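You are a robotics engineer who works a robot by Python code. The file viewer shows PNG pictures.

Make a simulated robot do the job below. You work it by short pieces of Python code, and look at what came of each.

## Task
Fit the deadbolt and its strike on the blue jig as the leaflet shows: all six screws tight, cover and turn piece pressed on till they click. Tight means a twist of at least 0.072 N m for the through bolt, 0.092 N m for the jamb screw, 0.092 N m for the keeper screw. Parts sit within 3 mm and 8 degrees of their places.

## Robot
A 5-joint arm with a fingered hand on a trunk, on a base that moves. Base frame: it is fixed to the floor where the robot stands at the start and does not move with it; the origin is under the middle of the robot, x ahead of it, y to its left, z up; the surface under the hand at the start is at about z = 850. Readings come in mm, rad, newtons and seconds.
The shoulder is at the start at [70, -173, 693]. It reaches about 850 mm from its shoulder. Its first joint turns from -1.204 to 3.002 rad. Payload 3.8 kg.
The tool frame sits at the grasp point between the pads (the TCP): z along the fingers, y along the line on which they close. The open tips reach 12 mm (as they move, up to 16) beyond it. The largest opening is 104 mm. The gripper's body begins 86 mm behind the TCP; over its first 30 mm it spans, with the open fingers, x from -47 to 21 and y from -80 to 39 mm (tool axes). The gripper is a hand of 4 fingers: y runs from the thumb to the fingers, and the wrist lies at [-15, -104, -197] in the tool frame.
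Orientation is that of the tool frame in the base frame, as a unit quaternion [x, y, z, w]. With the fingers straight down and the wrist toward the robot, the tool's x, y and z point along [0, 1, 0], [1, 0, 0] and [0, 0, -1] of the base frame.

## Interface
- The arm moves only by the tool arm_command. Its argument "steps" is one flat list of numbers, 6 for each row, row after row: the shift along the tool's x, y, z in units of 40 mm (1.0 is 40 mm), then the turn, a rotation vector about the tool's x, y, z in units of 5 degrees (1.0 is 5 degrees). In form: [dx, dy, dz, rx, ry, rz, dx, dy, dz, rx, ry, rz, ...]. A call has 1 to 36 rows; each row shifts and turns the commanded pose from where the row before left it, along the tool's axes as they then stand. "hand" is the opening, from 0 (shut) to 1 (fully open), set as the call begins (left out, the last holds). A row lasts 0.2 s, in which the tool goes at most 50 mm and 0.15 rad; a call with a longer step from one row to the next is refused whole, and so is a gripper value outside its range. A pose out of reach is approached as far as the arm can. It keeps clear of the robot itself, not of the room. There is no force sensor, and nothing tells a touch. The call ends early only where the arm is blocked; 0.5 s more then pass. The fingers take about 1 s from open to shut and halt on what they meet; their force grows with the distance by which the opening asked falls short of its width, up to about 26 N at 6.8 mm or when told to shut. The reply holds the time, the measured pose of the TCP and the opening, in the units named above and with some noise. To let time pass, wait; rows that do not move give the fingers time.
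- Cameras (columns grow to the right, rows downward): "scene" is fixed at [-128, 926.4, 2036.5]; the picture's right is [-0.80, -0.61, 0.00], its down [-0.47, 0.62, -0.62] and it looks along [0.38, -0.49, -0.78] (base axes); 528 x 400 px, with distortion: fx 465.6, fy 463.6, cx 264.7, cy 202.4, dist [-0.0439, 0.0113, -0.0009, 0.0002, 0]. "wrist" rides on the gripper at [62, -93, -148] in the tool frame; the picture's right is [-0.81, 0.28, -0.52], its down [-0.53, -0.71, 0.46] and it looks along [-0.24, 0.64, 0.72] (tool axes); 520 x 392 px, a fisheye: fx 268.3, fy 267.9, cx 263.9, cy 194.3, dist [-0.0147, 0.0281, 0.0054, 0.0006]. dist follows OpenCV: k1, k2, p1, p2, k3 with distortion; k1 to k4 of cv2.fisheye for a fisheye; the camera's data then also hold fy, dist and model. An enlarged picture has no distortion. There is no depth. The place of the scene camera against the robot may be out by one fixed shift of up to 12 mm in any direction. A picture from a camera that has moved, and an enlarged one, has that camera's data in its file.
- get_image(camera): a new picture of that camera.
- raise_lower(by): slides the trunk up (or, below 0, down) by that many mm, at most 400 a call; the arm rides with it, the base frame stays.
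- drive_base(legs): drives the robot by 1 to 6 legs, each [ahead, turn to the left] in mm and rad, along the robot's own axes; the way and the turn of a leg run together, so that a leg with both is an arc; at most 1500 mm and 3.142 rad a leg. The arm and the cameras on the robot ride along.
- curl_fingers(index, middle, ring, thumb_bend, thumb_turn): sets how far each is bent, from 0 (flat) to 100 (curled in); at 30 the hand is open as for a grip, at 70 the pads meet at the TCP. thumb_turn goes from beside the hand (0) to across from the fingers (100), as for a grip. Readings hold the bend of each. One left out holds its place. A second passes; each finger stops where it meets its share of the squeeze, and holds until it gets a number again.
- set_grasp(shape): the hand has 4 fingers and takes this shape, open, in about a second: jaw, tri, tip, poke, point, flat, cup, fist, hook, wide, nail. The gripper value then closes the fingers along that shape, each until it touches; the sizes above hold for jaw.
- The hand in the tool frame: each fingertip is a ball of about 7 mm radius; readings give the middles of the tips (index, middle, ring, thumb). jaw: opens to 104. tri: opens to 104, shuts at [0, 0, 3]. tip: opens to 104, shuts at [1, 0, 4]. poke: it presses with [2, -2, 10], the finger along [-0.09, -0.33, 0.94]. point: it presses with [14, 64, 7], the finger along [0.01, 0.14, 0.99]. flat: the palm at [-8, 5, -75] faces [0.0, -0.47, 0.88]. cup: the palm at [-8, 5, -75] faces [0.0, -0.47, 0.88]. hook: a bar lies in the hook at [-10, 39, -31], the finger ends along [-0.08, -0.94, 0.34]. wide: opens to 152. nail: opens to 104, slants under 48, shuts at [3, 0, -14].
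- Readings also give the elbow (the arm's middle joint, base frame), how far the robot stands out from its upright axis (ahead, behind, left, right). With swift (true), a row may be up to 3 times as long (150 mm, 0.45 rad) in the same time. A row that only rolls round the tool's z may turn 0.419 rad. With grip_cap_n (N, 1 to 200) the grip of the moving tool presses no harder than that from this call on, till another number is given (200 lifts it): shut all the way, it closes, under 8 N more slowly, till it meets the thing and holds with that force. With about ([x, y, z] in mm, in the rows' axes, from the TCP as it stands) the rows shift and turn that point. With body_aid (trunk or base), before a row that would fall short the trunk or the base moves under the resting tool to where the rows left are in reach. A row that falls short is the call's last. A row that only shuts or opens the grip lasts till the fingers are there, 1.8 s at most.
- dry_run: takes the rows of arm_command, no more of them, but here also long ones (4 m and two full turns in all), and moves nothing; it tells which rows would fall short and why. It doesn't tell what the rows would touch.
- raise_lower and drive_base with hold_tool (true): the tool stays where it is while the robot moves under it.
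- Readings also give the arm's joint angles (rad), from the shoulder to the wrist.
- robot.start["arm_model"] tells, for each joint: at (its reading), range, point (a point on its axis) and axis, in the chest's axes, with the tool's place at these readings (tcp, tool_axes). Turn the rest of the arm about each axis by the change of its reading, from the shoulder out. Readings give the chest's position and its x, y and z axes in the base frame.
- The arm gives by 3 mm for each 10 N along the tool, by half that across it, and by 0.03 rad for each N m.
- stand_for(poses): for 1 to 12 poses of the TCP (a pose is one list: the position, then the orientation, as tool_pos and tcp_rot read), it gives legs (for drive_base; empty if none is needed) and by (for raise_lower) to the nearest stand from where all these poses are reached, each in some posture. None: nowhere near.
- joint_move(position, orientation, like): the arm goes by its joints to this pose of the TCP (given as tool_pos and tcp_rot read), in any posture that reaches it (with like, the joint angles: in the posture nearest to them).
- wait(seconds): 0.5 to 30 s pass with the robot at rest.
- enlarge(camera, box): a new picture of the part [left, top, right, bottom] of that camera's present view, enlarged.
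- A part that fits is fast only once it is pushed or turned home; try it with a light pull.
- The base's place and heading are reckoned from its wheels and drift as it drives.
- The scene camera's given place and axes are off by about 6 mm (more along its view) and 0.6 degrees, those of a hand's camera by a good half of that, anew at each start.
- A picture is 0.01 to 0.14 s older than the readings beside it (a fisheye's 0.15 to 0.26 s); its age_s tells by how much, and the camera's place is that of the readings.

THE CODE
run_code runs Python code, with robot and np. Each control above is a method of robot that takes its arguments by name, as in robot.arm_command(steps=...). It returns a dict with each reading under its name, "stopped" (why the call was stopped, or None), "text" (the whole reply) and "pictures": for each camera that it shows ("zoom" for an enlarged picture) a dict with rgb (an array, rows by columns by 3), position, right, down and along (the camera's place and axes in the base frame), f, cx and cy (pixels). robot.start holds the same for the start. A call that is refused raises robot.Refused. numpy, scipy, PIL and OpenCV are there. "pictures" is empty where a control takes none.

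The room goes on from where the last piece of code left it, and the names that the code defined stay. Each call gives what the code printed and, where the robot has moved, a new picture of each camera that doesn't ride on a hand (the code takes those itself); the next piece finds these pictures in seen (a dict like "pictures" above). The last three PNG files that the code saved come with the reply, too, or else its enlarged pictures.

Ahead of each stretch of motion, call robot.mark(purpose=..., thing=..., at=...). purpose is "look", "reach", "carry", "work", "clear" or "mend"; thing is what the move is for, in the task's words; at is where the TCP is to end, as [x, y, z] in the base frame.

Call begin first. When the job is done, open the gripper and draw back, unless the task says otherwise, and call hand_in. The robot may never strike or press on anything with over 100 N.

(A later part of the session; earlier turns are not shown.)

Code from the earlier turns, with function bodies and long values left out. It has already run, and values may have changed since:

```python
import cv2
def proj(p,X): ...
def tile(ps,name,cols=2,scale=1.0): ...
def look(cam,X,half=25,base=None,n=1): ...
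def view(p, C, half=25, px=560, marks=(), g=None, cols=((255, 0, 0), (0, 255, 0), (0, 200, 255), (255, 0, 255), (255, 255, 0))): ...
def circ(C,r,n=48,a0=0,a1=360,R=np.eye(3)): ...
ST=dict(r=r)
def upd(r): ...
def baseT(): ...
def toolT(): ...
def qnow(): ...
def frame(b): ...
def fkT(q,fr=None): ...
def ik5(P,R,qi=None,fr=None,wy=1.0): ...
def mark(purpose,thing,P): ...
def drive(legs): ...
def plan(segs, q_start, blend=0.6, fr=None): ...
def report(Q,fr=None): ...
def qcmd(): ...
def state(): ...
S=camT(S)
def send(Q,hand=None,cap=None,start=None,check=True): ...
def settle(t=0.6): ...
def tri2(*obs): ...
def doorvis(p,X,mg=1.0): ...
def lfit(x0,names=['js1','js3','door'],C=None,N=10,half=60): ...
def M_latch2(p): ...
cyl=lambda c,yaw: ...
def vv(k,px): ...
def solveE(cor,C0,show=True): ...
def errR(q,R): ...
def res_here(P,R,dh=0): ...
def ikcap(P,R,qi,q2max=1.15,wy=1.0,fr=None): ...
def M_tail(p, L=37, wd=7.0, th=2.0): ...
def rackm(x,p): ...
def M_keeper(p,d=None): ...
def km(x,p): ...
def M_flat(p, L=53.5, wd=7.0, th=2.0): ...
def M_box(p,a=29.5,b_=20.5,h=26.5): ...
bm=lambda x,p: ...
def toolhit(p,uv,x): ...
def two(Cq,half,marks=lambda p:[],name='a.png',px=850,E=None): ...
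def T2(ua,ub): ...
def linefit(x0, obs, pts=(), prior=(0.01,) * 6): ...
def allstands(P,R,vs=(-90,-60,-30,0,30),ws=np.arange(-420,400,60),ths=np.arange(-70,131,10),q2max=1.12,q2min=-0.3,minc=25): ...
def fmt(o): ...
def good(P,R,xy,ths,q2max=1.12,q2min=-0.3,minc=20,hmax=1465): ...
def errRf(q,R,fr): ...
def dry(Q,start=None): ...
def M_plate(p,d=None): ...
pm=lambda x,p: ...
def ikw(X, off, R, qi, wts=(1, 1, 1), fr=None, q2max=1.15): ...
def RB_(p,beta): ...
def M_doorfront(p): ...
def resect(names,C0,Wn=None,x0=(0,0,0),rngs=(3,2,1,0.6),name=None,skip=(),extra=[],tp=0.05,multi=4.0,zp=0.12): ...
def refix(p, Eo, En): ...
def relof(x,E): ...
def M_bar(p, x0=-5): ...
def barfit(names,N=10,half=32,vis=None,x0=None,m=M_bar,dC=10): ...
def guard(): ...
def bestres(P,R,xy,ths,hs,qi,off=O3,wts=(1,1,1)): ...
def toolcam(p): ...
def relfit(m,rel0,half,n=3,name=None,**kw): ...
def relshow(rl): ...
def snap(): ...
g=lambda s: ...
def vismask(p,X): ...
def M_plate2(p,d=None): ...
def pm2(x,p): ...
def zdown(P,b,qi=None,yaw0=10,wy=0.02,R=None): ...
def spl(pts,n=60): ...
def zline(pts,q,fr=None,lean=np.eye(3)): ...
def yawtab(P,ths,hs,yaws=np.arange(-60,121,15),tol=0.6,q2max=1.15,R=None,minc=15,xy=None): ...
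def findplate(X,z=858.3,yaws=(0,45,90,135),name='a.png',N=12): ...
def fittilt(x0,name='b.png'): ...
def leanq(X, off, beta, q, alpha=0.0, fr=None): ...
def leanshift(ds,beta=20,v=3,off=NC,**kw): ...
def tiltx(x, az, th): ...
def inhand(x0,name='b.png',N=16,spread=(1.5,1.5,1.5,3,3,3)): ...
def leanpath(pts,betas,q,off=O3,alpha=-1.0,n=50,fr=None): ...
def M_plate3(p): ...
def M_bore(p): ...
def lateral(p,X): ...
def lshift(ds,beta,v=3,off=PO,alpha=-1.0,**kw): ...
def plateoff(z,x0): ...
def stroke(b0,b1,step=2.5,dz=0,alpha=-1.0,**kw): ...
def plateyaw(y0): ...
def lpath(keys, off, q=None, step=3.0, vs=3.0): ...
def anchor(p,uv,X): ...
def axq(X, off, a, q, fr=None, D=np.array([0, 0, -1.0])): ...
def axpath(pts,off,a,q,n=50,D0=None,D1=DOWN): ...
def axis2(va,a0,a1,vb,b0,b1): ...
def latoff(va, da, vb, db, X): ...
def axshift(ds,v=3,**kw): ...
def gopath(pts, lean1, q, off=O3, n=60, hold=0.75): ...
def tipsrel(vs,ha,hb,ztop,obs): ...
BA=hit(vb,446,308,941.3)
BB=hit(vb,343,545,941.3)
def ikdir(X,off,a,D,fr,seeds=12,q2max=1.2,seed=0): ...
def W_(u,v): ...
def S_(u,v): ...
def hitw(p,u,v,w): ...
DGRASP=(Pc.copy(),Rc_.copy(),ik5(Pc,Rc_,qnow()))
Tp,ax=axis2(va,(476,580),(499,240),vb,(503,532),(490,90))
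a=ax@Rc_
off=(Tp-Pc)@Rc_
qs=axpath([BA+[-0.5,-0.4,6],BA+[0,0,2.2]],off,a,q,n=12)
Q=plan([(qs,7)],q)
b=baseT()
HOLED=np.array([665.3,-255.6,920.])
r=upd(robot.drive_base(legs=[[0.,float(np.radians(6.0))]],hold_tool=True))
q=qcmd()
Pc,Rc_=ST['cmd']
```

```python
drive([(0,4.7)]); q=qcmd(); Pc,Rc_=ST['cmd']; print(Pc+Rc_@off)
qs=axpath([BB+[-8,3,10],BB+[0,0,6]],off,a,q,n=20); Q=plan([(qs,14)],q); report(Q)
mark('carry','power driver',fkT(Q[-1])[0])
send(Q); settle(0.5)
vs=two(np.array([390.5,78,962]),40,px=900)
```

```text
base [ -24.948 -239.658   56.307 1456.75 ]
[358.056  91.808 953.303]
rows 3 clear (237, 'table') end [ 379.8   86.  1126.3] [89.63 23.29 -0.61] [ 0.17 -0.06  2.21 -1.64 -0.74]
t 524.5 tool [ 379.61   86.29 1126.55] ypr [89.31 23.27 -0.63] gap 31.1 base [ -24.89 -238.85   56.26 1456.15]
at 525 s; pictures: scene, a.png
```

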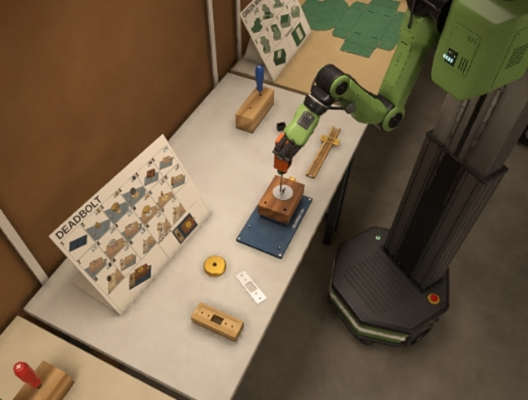

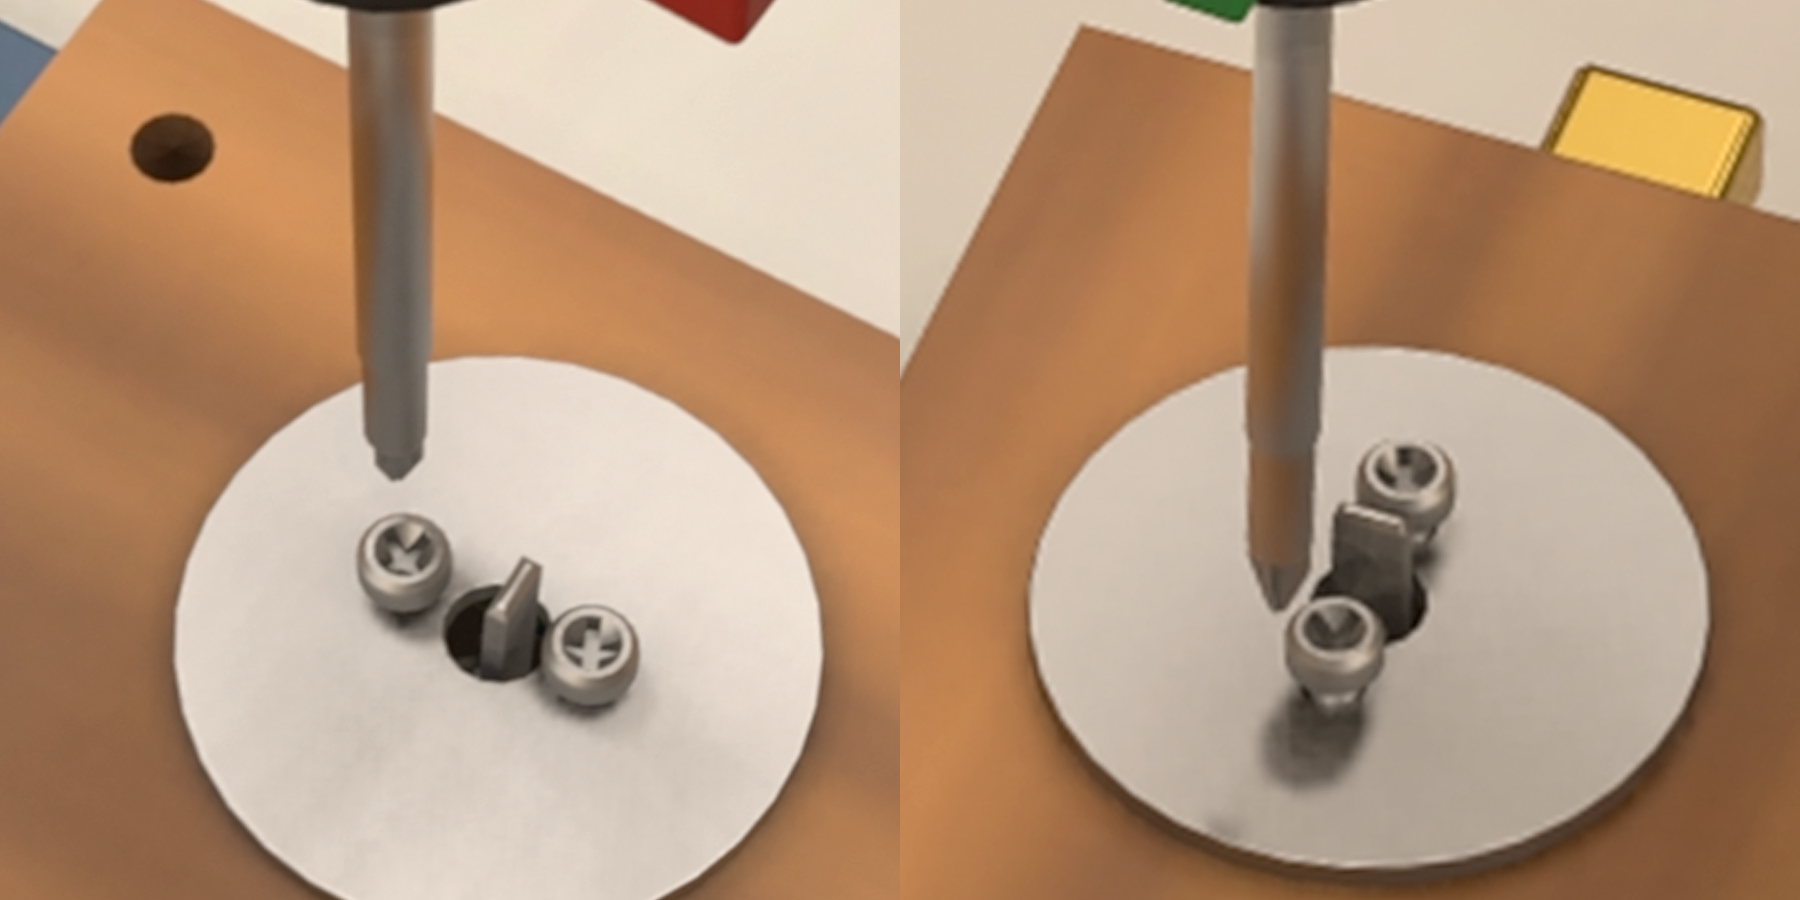

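```python
va,vb=vs; va=anchor(va,(404,549),BB); print(proj(va,BA),proj(vb,np.array([BA,BB])))
Tp,ax=axis2(va,(397,474),(391,14),vb,(378,607),(394,10))
Pc,Rc_=ST['cmd']; print(ax@Rc_,(Tp-Pc)@Rc_,Tp-BB, a,off)
a=(a+ax@Rc_*2); a/=np.linalg.norm(a); off=(Tp-Pc)@Rc_; q=ik5(Pc,Rc_,qnow())
qs=axpath([BB+[0.4,0.3,4],BB+[0,0,1.5]],off,a,q,n=12); Q=plan([(qs,5)],q); report(Q)
send(Q); settle(0.5)
vs=two(np.array([390.3,80,945]),16,px=800)
```

```text
[[596.934 642.743]] [[508.565 466.765]
 [436.862 630.919]]
tip [394.54  85.09 946.34] [0.1 0.1] dir [ 0.016  0.018 -1.   ]
[0.392 0.026 0.92 ] [ 59.709   0.666 170.399] [4.288 3.283 5.037] [0.407 0.008 0.914] [ 63.221  -2.66  167.811]
rows 2 clear (237, 'table') end [ 377.4   84.8 1122.9] [89.85 22.74 -1.19] [ 0.17 -0.07  2.21 -1.65 -0.74]
t 525.9 tool [ 377.9    85.4  1122.55] ypr [89.76 22.66 -1.15] gap 31.1 base [ -24.99 -238.83   56.27 1456.15]
at 526 s; pictures: scene, a.png
```

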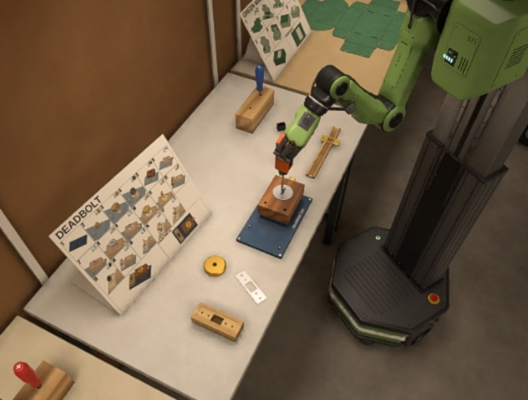

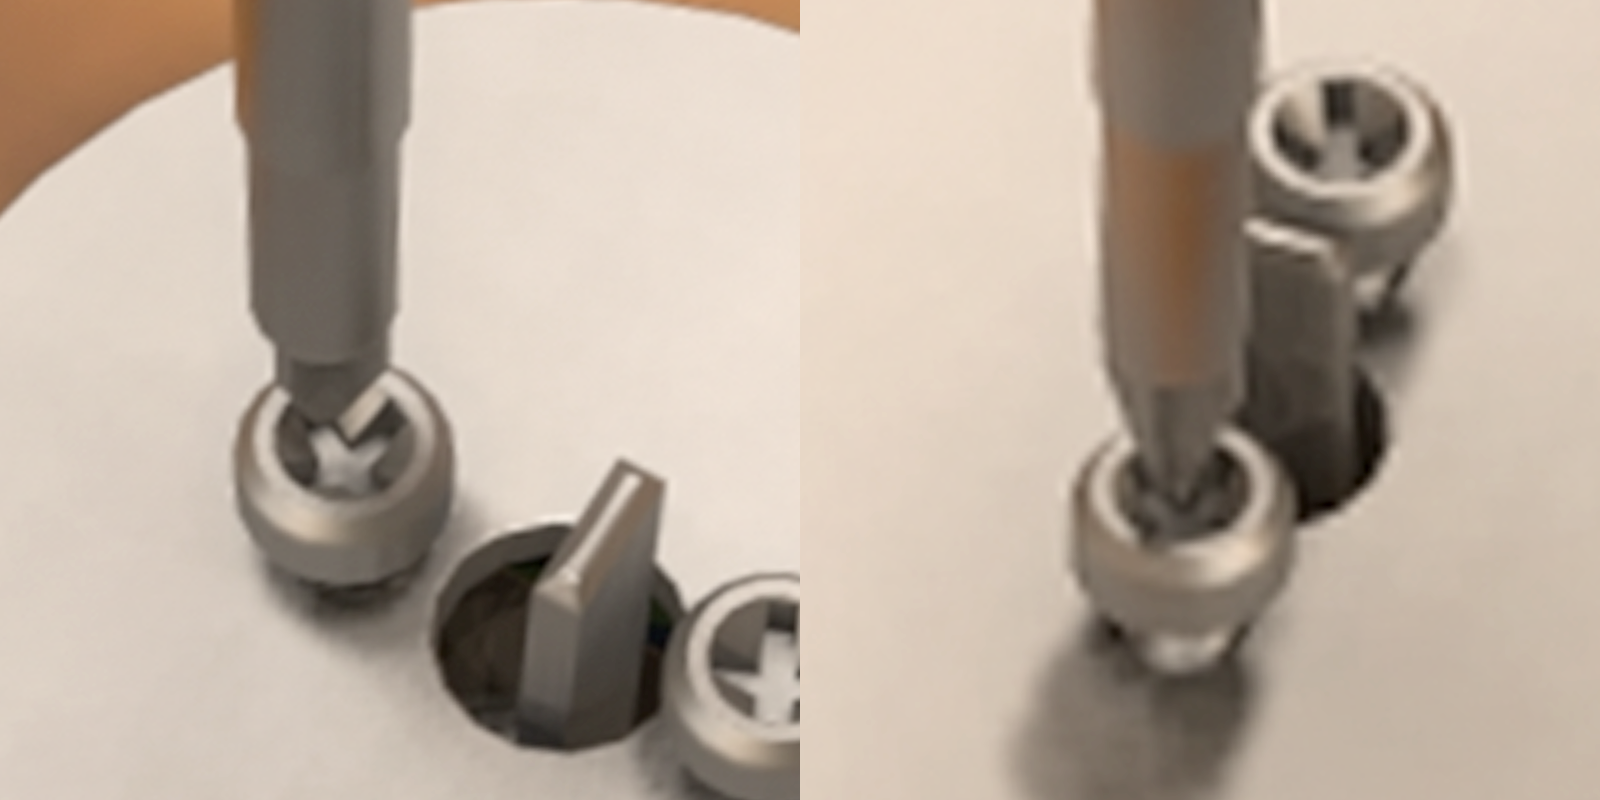

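```python
va,vb=vs; o=latoff(va,-17,vb,-5,BB); print(o)
mark('work','through bolt',ST['cmd'][0]-[0,0,10])
Z0=ST['cmd'][0][2]
axshift([[-o[0],-o[1],-1.0],[0,0,-6.0]],v=2); settle(0.6); print(ST['cmd'][0][2]-Z0,toolT()[0][2]-Z0,ST['r']['fingertips'])
vs=two(np.array([390.3,80,945]),16,px=800)
```

```text
[-0.079  0.762]
t 527.7 tool [ 378.67   84.64 1118.95] ypr [89.54 23.   -1.12] gap 31.2 base [ -24.38 -239.87   56.27 1456.25]
-6.999999981353085 -4.026311850987895 [[4.8, 23.2, 3.9], [-11.2, 22.4, 4.3], [-28.1, 23.2, -0.1], [-0.1, -27.5, 4.2]]
at 532 s; pictures: scene, a.png
```

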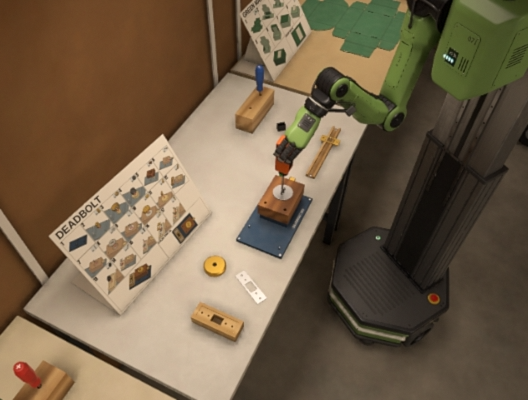

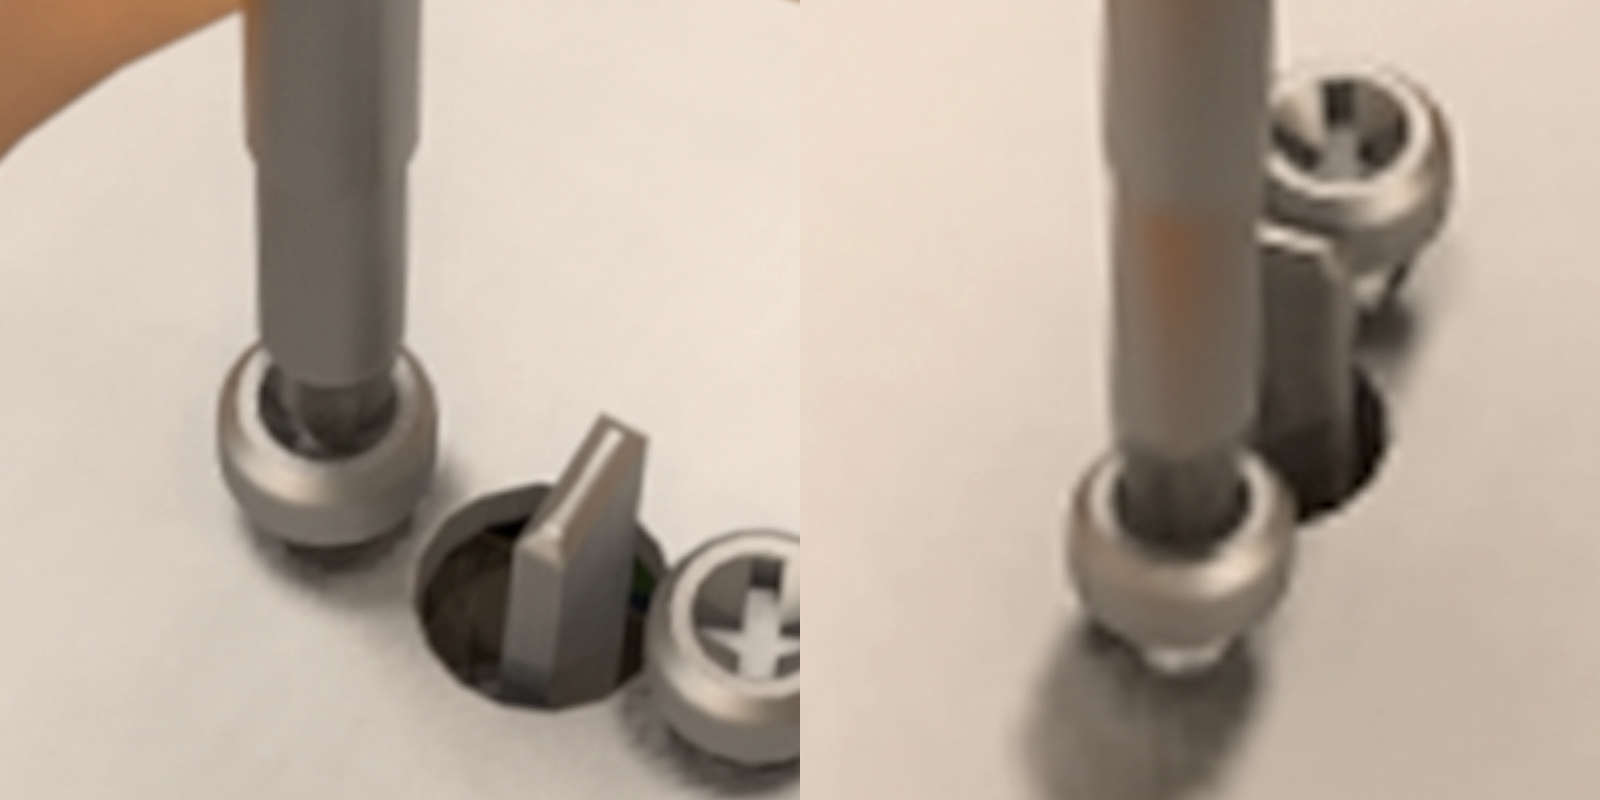

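```python
def strip(C,half,n,dt,name='a.png',cam='scene',px=380):
    ims=[]
    for i in range(n):
        settle(dt); p=look(cam,C,half*1.2,S if cam=='scene' else None,1); v=view(p,C,half,px)
        cv2.putText(v['rgb'],f"{ST['r']['time_s']} z{toolT()[0][2]-Z0:.1f}",(5,20),0,0.6,(255,0,0),2); ims.append(v)
    tile(ims,name,4); return ims
axshift([[0,0,-2.0]],v=1)
ims=strip(np.array([390.3,80,940]),13,4,0.5)
```

```text
t 532.8 tool [ 377.3    84.91 1117.05] ypr [89.66 22.91 -0.97] gap 30.9 base [ -24.36 -239.77   56.27 1456.25]
at 538 s; pictures: scene, a.png
```

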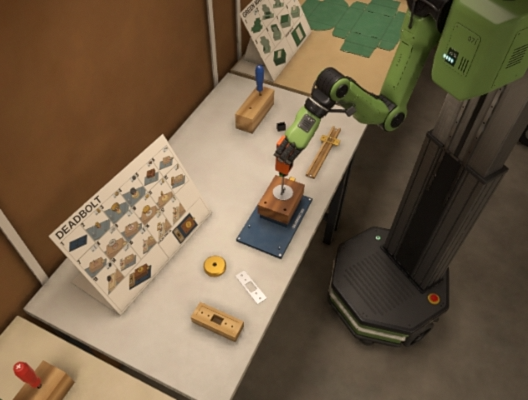

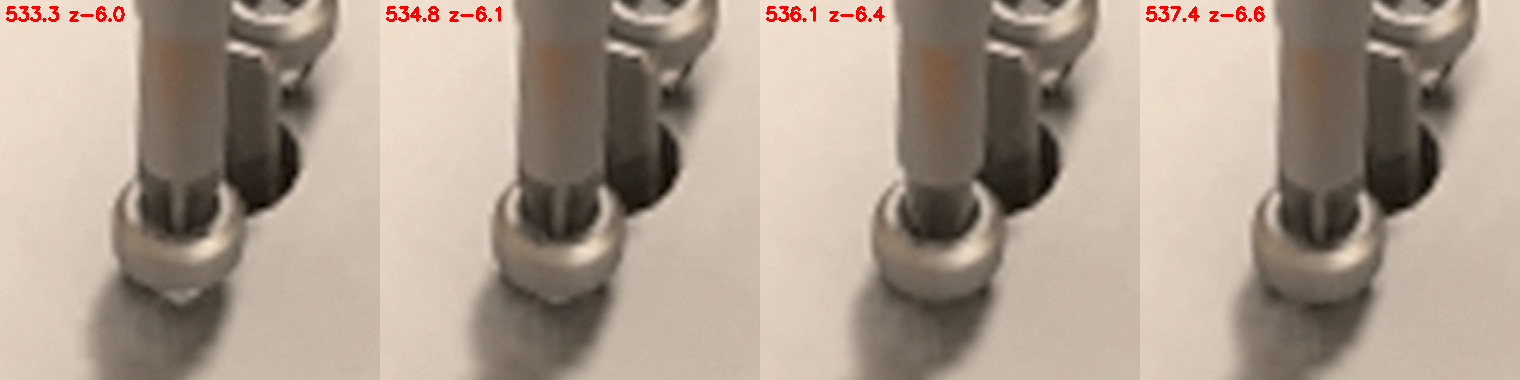

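```python
def strip(C,half,n,dt,name='a.png',cam='scene',px=450,marks=()):
    ims=[]
    for i in range(n):
        settle(dt); p=look(cam,C,half*1.2,S if cam=='scene' else None,1); v=view(p,C,half,px,marks=marks)
        cv2.putText(v['rgb'],f"{ST['r']['time_s']} z{toolT()[0][2]-Z0:.1f}",(5,20),0,0.6,(255,0,0),2); ims.append(v)
    tile(ims,name,4); return ims
axshift([[0,0,-1.5]],v=1)
mk=[circ([BB[0],BB[1],933.8],4.45,24)[0]]
ims=strip(np.array([390.3,80,938]),11,4,0.8,marks=mk); print(ST['r']['fingertips'])
```

```text
t 541.2 tool [ 376.61   84.03 1115.85] ypr [89.42 22.89 -1.02] gap 31.1 base [ -24.22 -239.6    56.27 1456.25]
[[6.1, 23.2, 4.8], [-11.2, 22.4, 4.3], [-27.9, 23.3, -0.1], [-0.2, -27.9, 2.8]]
at 544 s; pictures: scene, a.png
```

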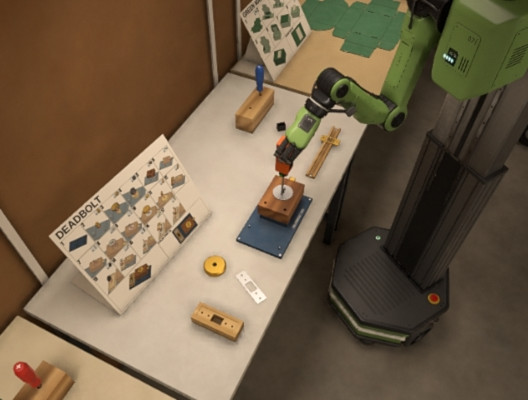

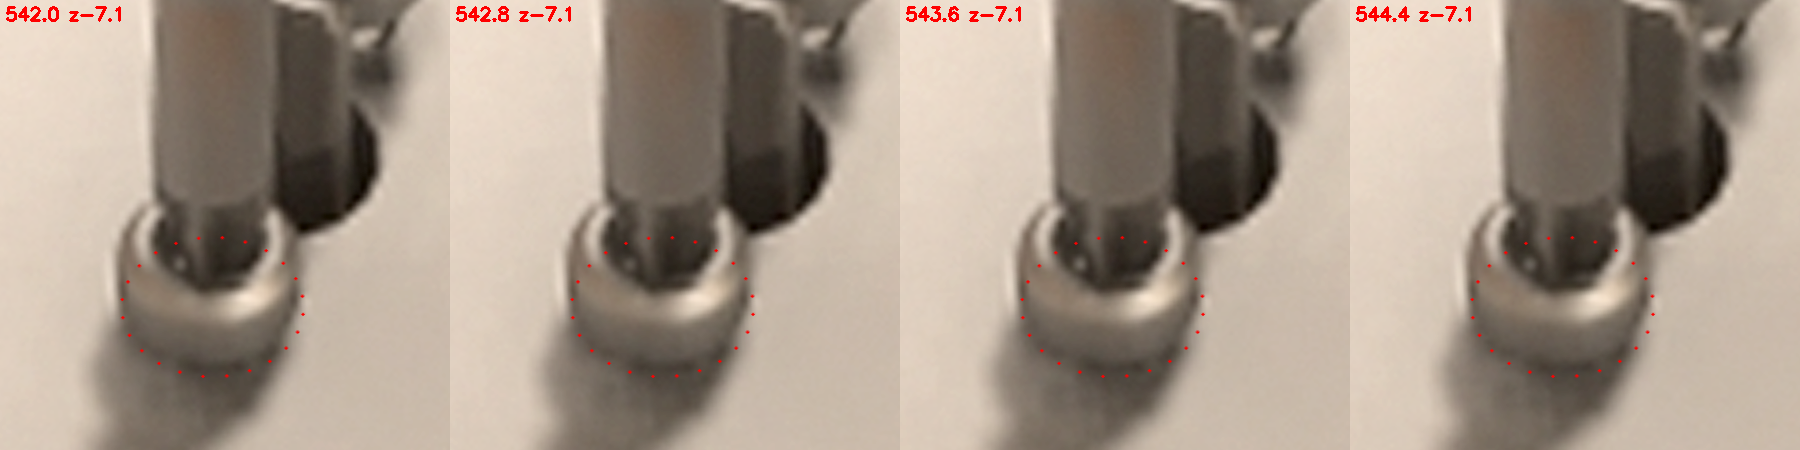

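```python
b0=view(look('wrist',np.array([390.3,82,940]),14,None,1),[390.3,82,940],12,450)
axshift([[0,0,-1.5]],v=1)
ims=strip(np.array([390.3,82,940]),12,2,0.7,cam='wrist'); tile([b0]+ims,'a.png',3); print(ST['r']['fingertips']); state()
```

```text
t 545.0 tool [ 376.83   83.58 1115.05] ypr [89.53 22.9  -0.88] gap 31.1 base [ -24.69 -239.91   56.27 1456.25]
[[6.1, 23.2, 4.8], [-11.2, 22.4, 4.3], [-27.9, 23.3, -0.1], [-0.2, -27.9, 2.8]]
t 548.2 tool [ 377.4    82.85 1114.25] ypr [89.78 23.01 -0.96] gap 31.1 base [ -24.34 -239.68   56.27 1456.15]
at 549 s; pictures: scene, a.png
```

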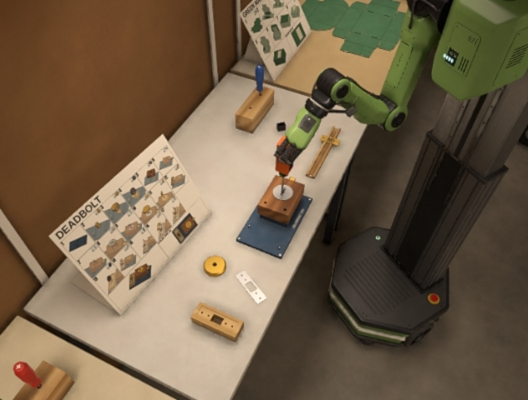

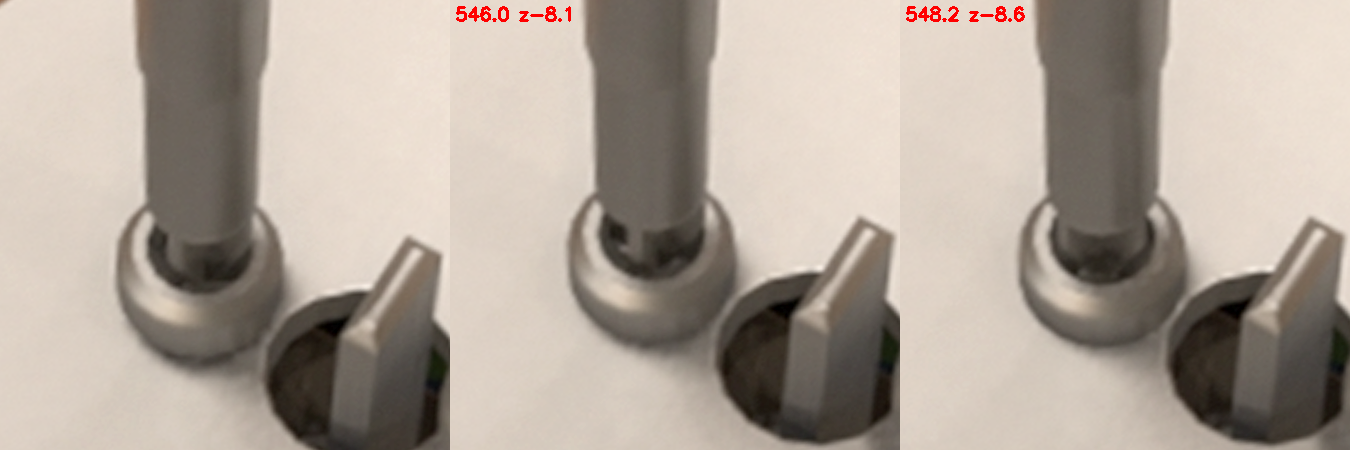

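```python
axshift([[0,0,-2.0]],v=1)
ims=strip(np.array([390.3,82,940]),12,4,0.7,cam='wrist'); print(ST['r']['fingertips'],ST['cmd'][0][2]-Z0); state()
```

```text
t 552.7 tool [ 377.24   82.58 1114.25] ypr [89.66 23.14 -0.77] gap 31.0 base [ -24.97 -240.27   56.27 1456.35]
[[6.1, 23.2, 4.8], [-11.2, 22.4, 4.3], [-27.1, 21.8, 0.0], [0.2, -28.3, 3.3]] -13.999999948950517
t 560.2 tool [ 376.49   82.93 1113.55] ypr [89.54 23.02 -1.01] gap 30.8 base [ -26.67 -239.62   56.27 1455.65]
at 562 s; pictures: scene, a.png
```

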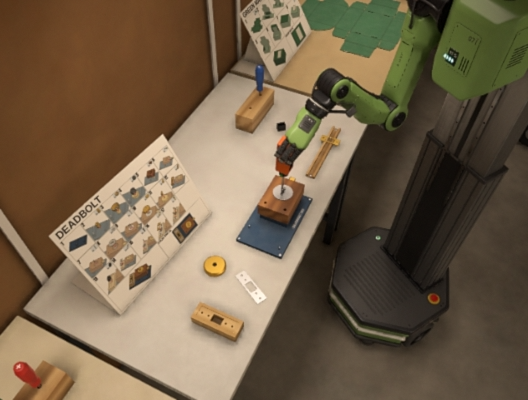

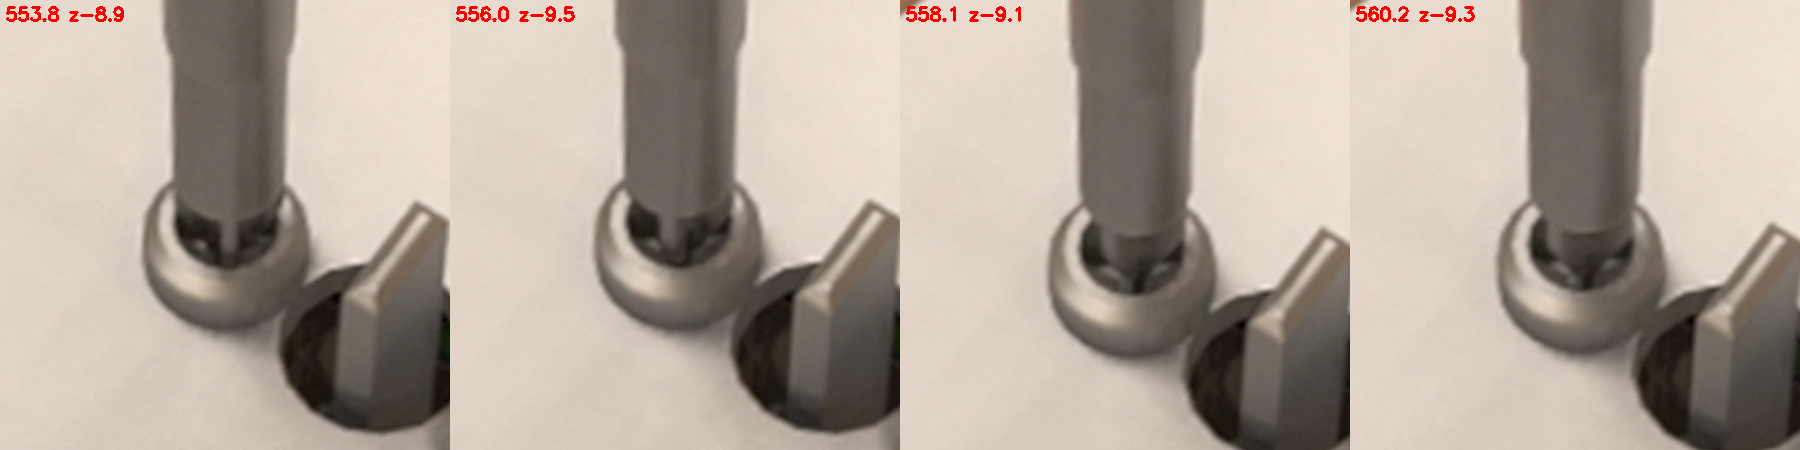

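```python
axshift([[0,0,4.0]],v=4); settle(0.5)
p=look('scene',np.array([390.3,80,938]),13,S,4); v1=view(p,[390.3,80,938],11,450,marks=mk)
pw=look('wrist',np.array([390.3,78,938]),20,None,3); v2=view(pw,[390.3,78,938],17,900)
tile([v1,v2],'a.png',2); state(); print(ST['r']['fingertips'])
```

```text
t 564.5 tool [ 375.99   80.89 1114.35] ypr [89.65 22.85 -1.42] gap 30.8 base [ -25.24 -238.58   56.27 1455.85]
t 565.2 tool [ 376.44   81.1  1114.45] ypr [89.53 22.76 -1.32] gap 30.8 base [ -25.01 -238.42   56.26 1455.95]
[[6.1, 23.2, 4.8], [-11.2, 22.4, 4.3], [-27.1, 21.8, 0.0], [0.4, -27.4, 3.8]]
at 565 s; pictures: scene, a.png
```

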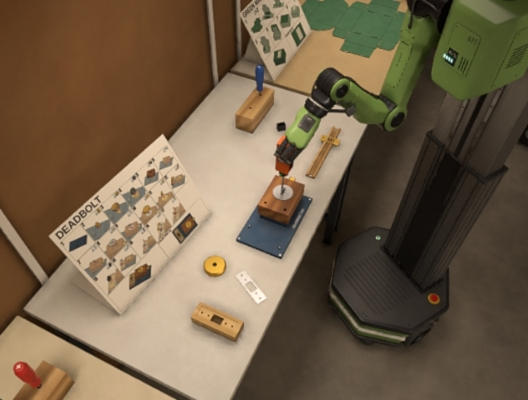

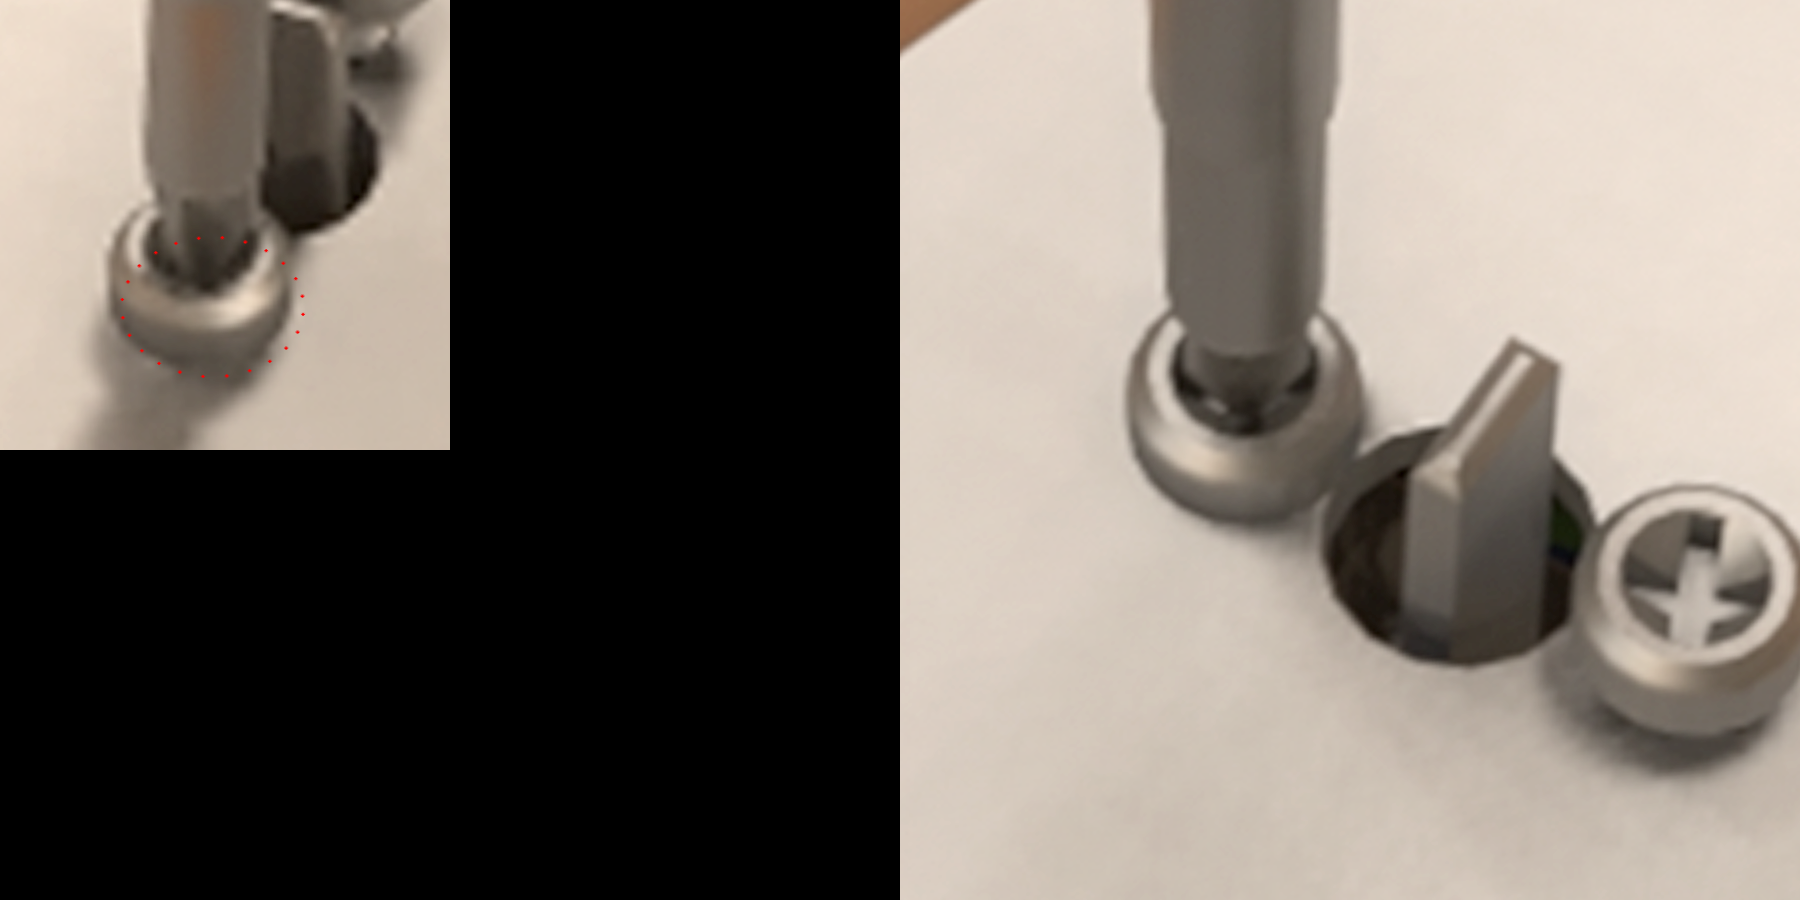

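```python
mark('work','through bolt',ST['cmd'][0]-[0,0,7])
axshift([[0,0.6,-7.0]],v=3.6); settle(1.0); print(ST['cmd'][0][2]-Z0,toolT()[0][2]-Z0,ST['r']['fingertips'])
mark('carry','power driver',ST['cmd'][0]+[0,-20,20])
axshift([[0,0,9],[0,0,14]],v=7); settle(0.5)
pw=look('wrist',np.array([390.3,74,943]),24,None,3); v2=view(pw,[390.3,74,943],20,900)
p=look('scene',np.array([390.3,74,943]),24,S,4); v1=view(p,[390.3,74,943],20,900); vs=[v2,v1]
tile(vs,'a.png',2); state(); print(ST['r']['fingertips'])
```

```text
t 566.1 tool [ 377.87   82.66 1112.45] ypr [89.43 23.13 -0.93] gap 30.1 base [ -26.03 -238.93   56.27 1457.15]
-16.999999959181423 -10.626311850987804 [[6.6, 22.3, 2.9], [-12.2, 22.1, 4.4], [-27.8, 22.8, 0.1], [-0.6, -29.3, 3.1]]
t 569.8 tool [ 377.89   82.75 1129.55] ypr [89.65 22.76 -1.3 ] gap 30.4 base [ -24.48 -239.34   56.27 1457.25]
t 570.3 tool [ 377.87   82.66 1129.45] ypr [89.65 22.76 -1.3 ] gap 30.4 base [ -24.48 -239.34   56.27 1457.25]
[[6.2, 23.3, 3.8], [-10.9, 22.6, 3.9], [-27.6, 20.8, -0.1], [0.8, -27.9, 2.8]]
at 570 s; pictures: scene, a.png
```

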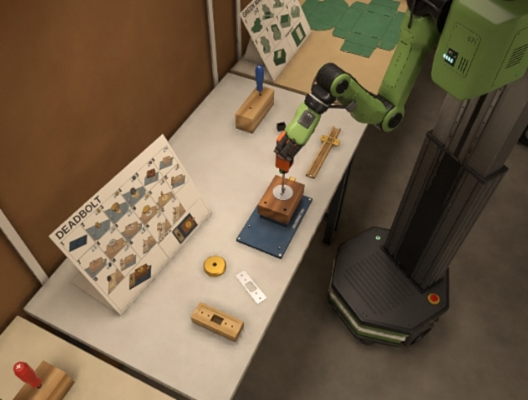

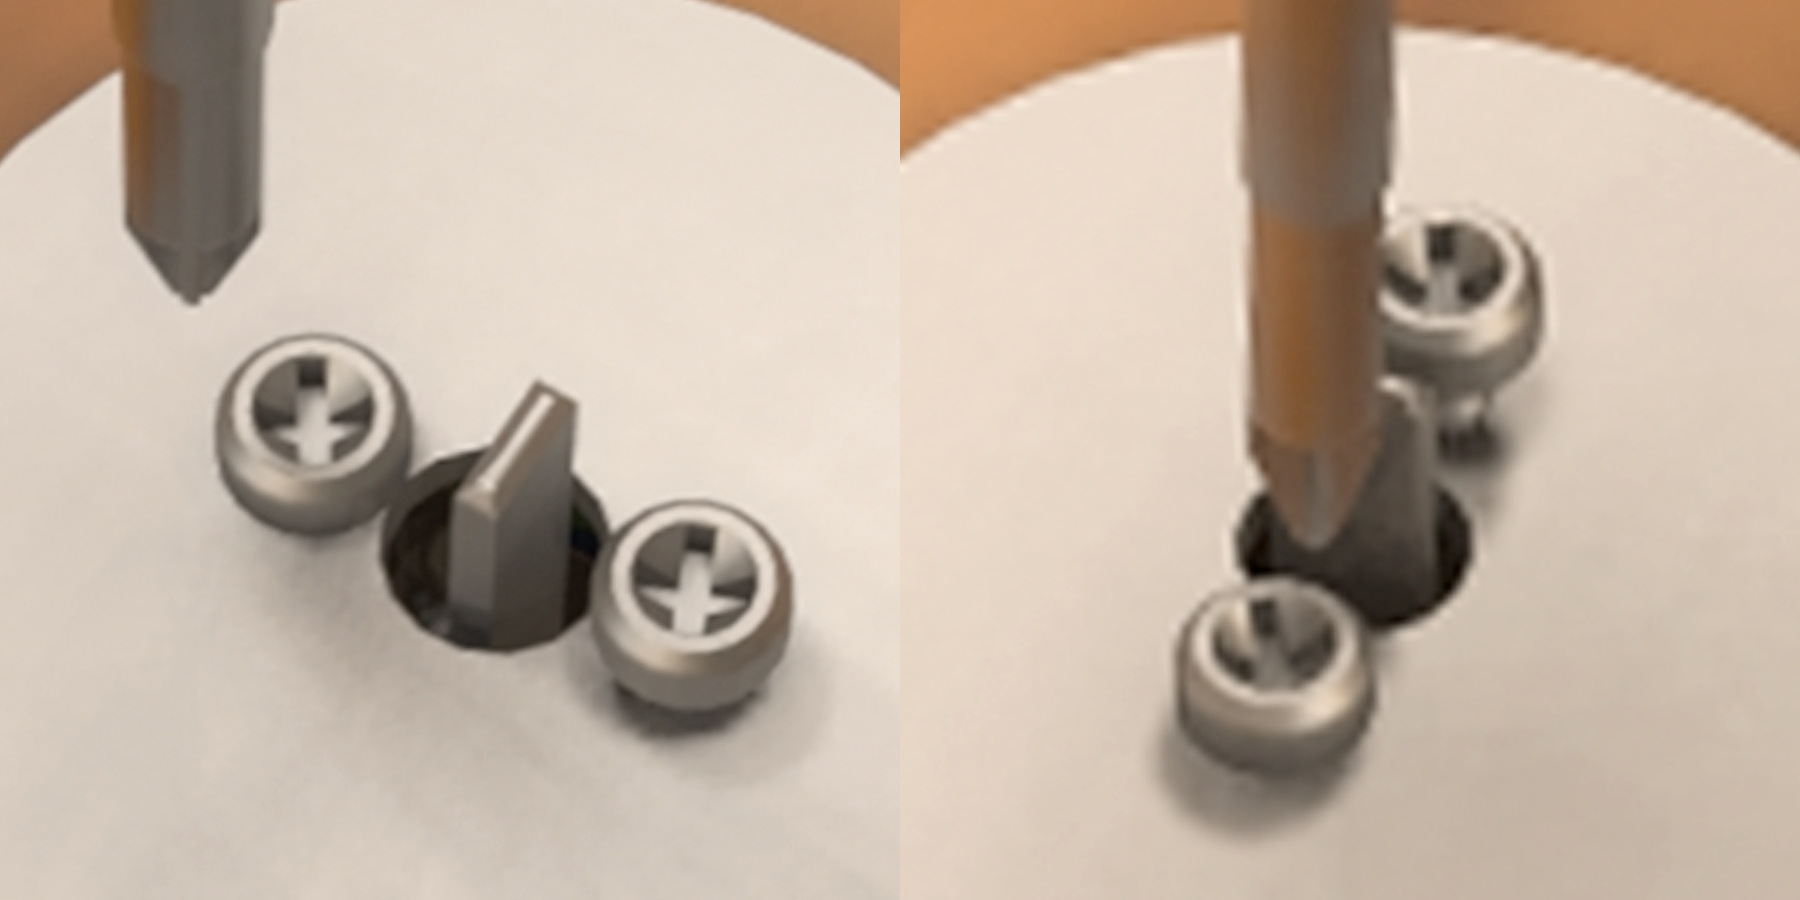

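```python
vs=two(np.array([390.5,78,965]),42,px=900)
```

```text
at 570 s; pictures: a.png
```

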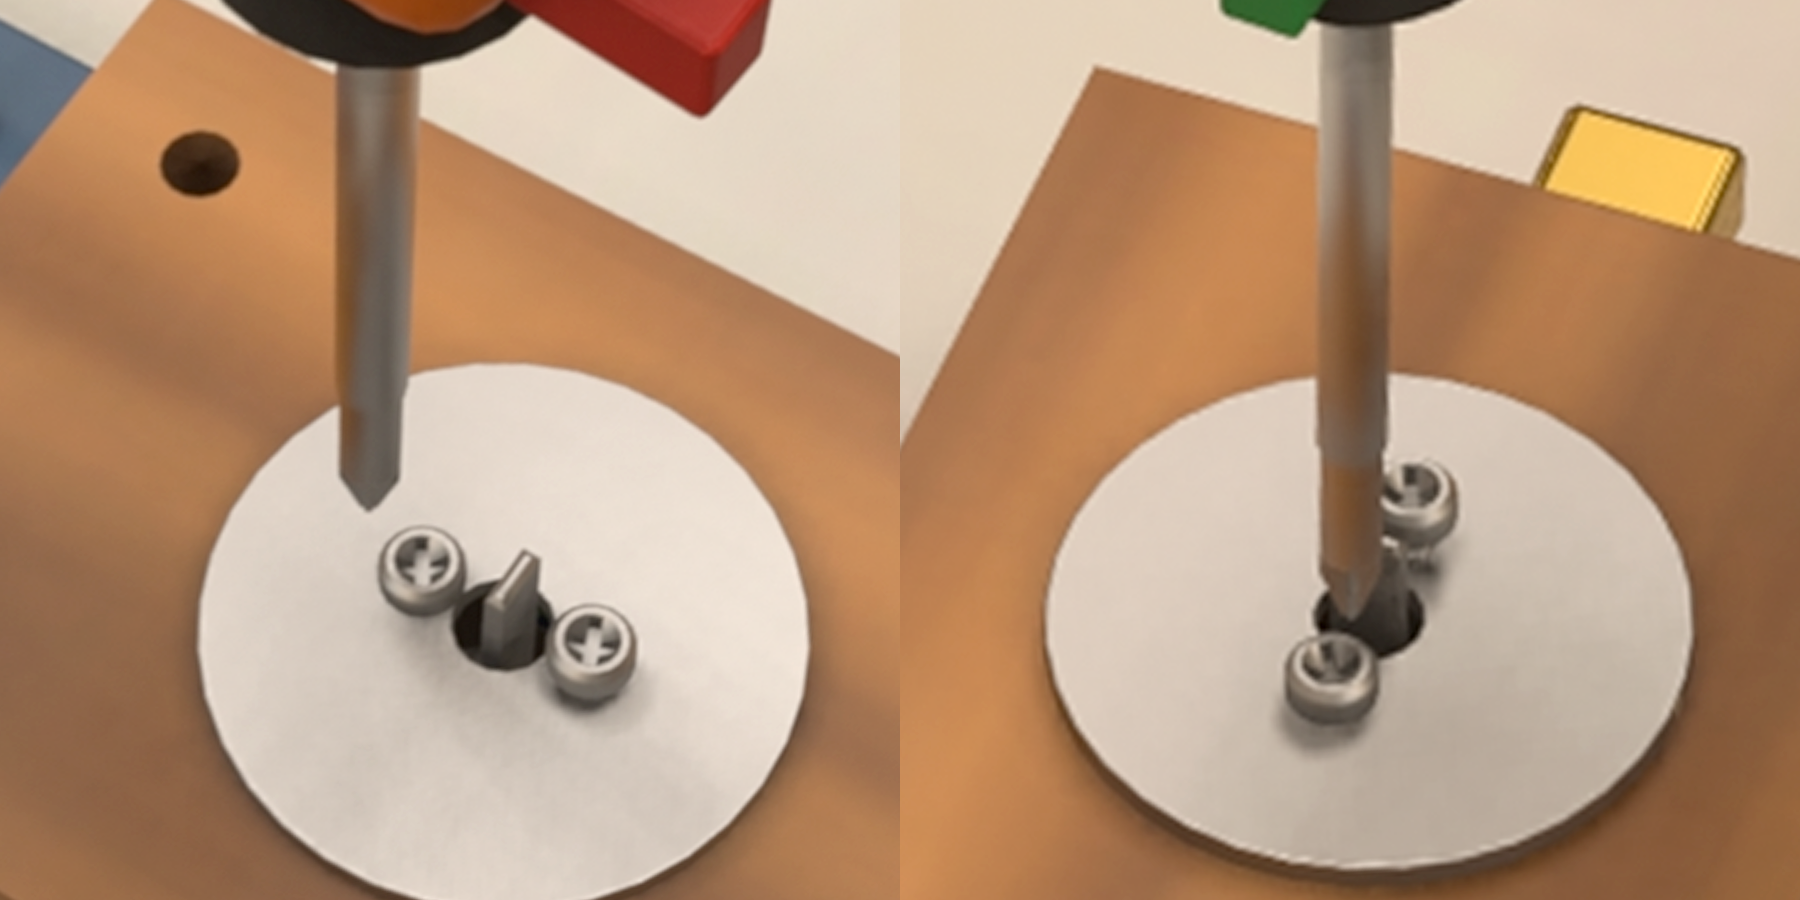

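```python
va,vb=vs; va=anchor(va,(592,640),BA); print(proj(vb,BA))
X,e=tri2((va,(422,561)),(vb,(431,661))); print('B top',X.round(2),e)
Tp,ax=axis2(va,(369,505),(378,70),vb,(450,615),(456,28))
Pc,Rc_=ST['cmd']; print(ax@Rc_,(Tp-Pc)@Rc_,Tp-BB, a,off)
a=(a+ax@Rc_*2); a/=np.linalg.norm(a); off=(Tp-Pc)@Rc_; q=ik5(Pc,Rc_,qnow())
qs=axpath([[390.2,74,950.5],BA+[0,1,6],BA+[0,0,1.8]],off,a,q,n=20); Q=plan([(qs,8)],q); report(Q)
send(Q); settle(0.5)
vs=two(np.array([391,63,945]),16,px=800)
```

```text
[[505.661 486.906]]
B top [391.25  81.2  937.67] [np.float64(0.12010192787875262), np.float64(0.12010192787875104)]
tip [387.93  85.23 950.42] [0.3 0.3] dir [-0.005  0.032 -0.999]
[0.402 0.052 0.914] [ 61.27    4.191 167.879] [-2.319  3.42   9.123] [0.397 0.02  0.918] [ 59.709   0.666 170.399]
rows 4 clear (234, 'table') end [ 380.2   64.9 1121.5] [88.57 22.86 -2.94] [ 0.14 -0.03  2.25 -1.68 -0.71]
t 571.5 tool [ 379.73   64.34 1120.15] ypr [88.48 22.93 -2.79] gap 30.5 base [ -24.38 -239.36   56.27 1457.25]
at 572 s; pictures: scene, a.png
```

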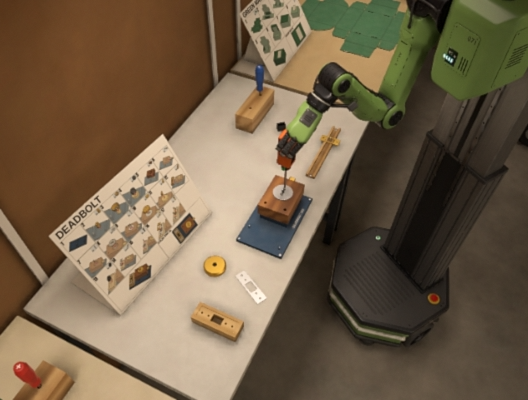

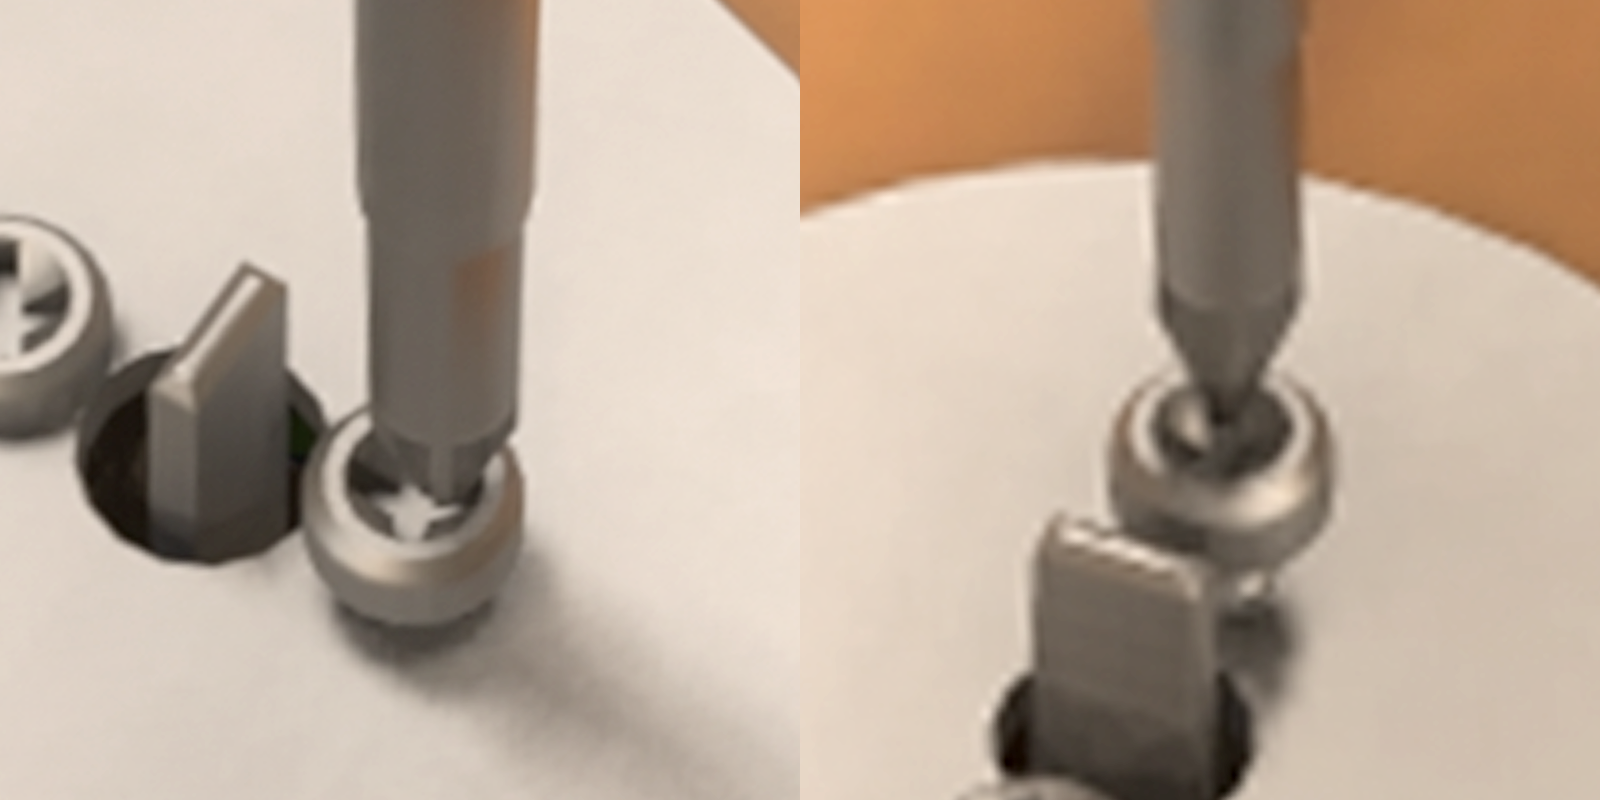

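```python
va,vb=vs; o=latoff(va,28,vb,4,BA); print(o)
Z0=ST['cmd'][0][2]; mark('work','through bolt',ST['cmd'][0]-[0,0,13])
axshift([[-o[0]*1.1,-o[1]*1.1,-0.6],[0,0,-7.9]],v=2)
axshift([[0,0,-3.8]],v=3.8/68)
ims=strip(np.array([391,62,940]),12,4,0.5,cam='wrist'); print(ST['r']['fingertips'],ST['cmd'][0][2]-Z0); state()
```

```text
[ 0.267 -1.158]
t 573.4 tool [ 379.53   65.91 1116.35] ypr [88.37 23.16 -2.61] gap 31.0 base [ -25.97 -239.66   56.27 1455.65]
t 590.1 tool [ 380.61   65.18 1112.35] ypr [88.38 23.37 -2.75] gap 31.8 base [ -26.54 -239.95   56.27 1455.55]
[[6.2, 23.3, 3.8], [-11.3, 23.4, 3.5], [-28.0, 22.3, -0.5], [-0.1, -28.8, 3.5]] -12.299999980577468
t 596.9 tool [ 380.81   65.15 1112.45] ypr [88.38 23.37 -2.75] gap 31.6 base [ -26.54 -239.95   56.27 1455.65]
at 598 s; pictures: scene, a.png
```

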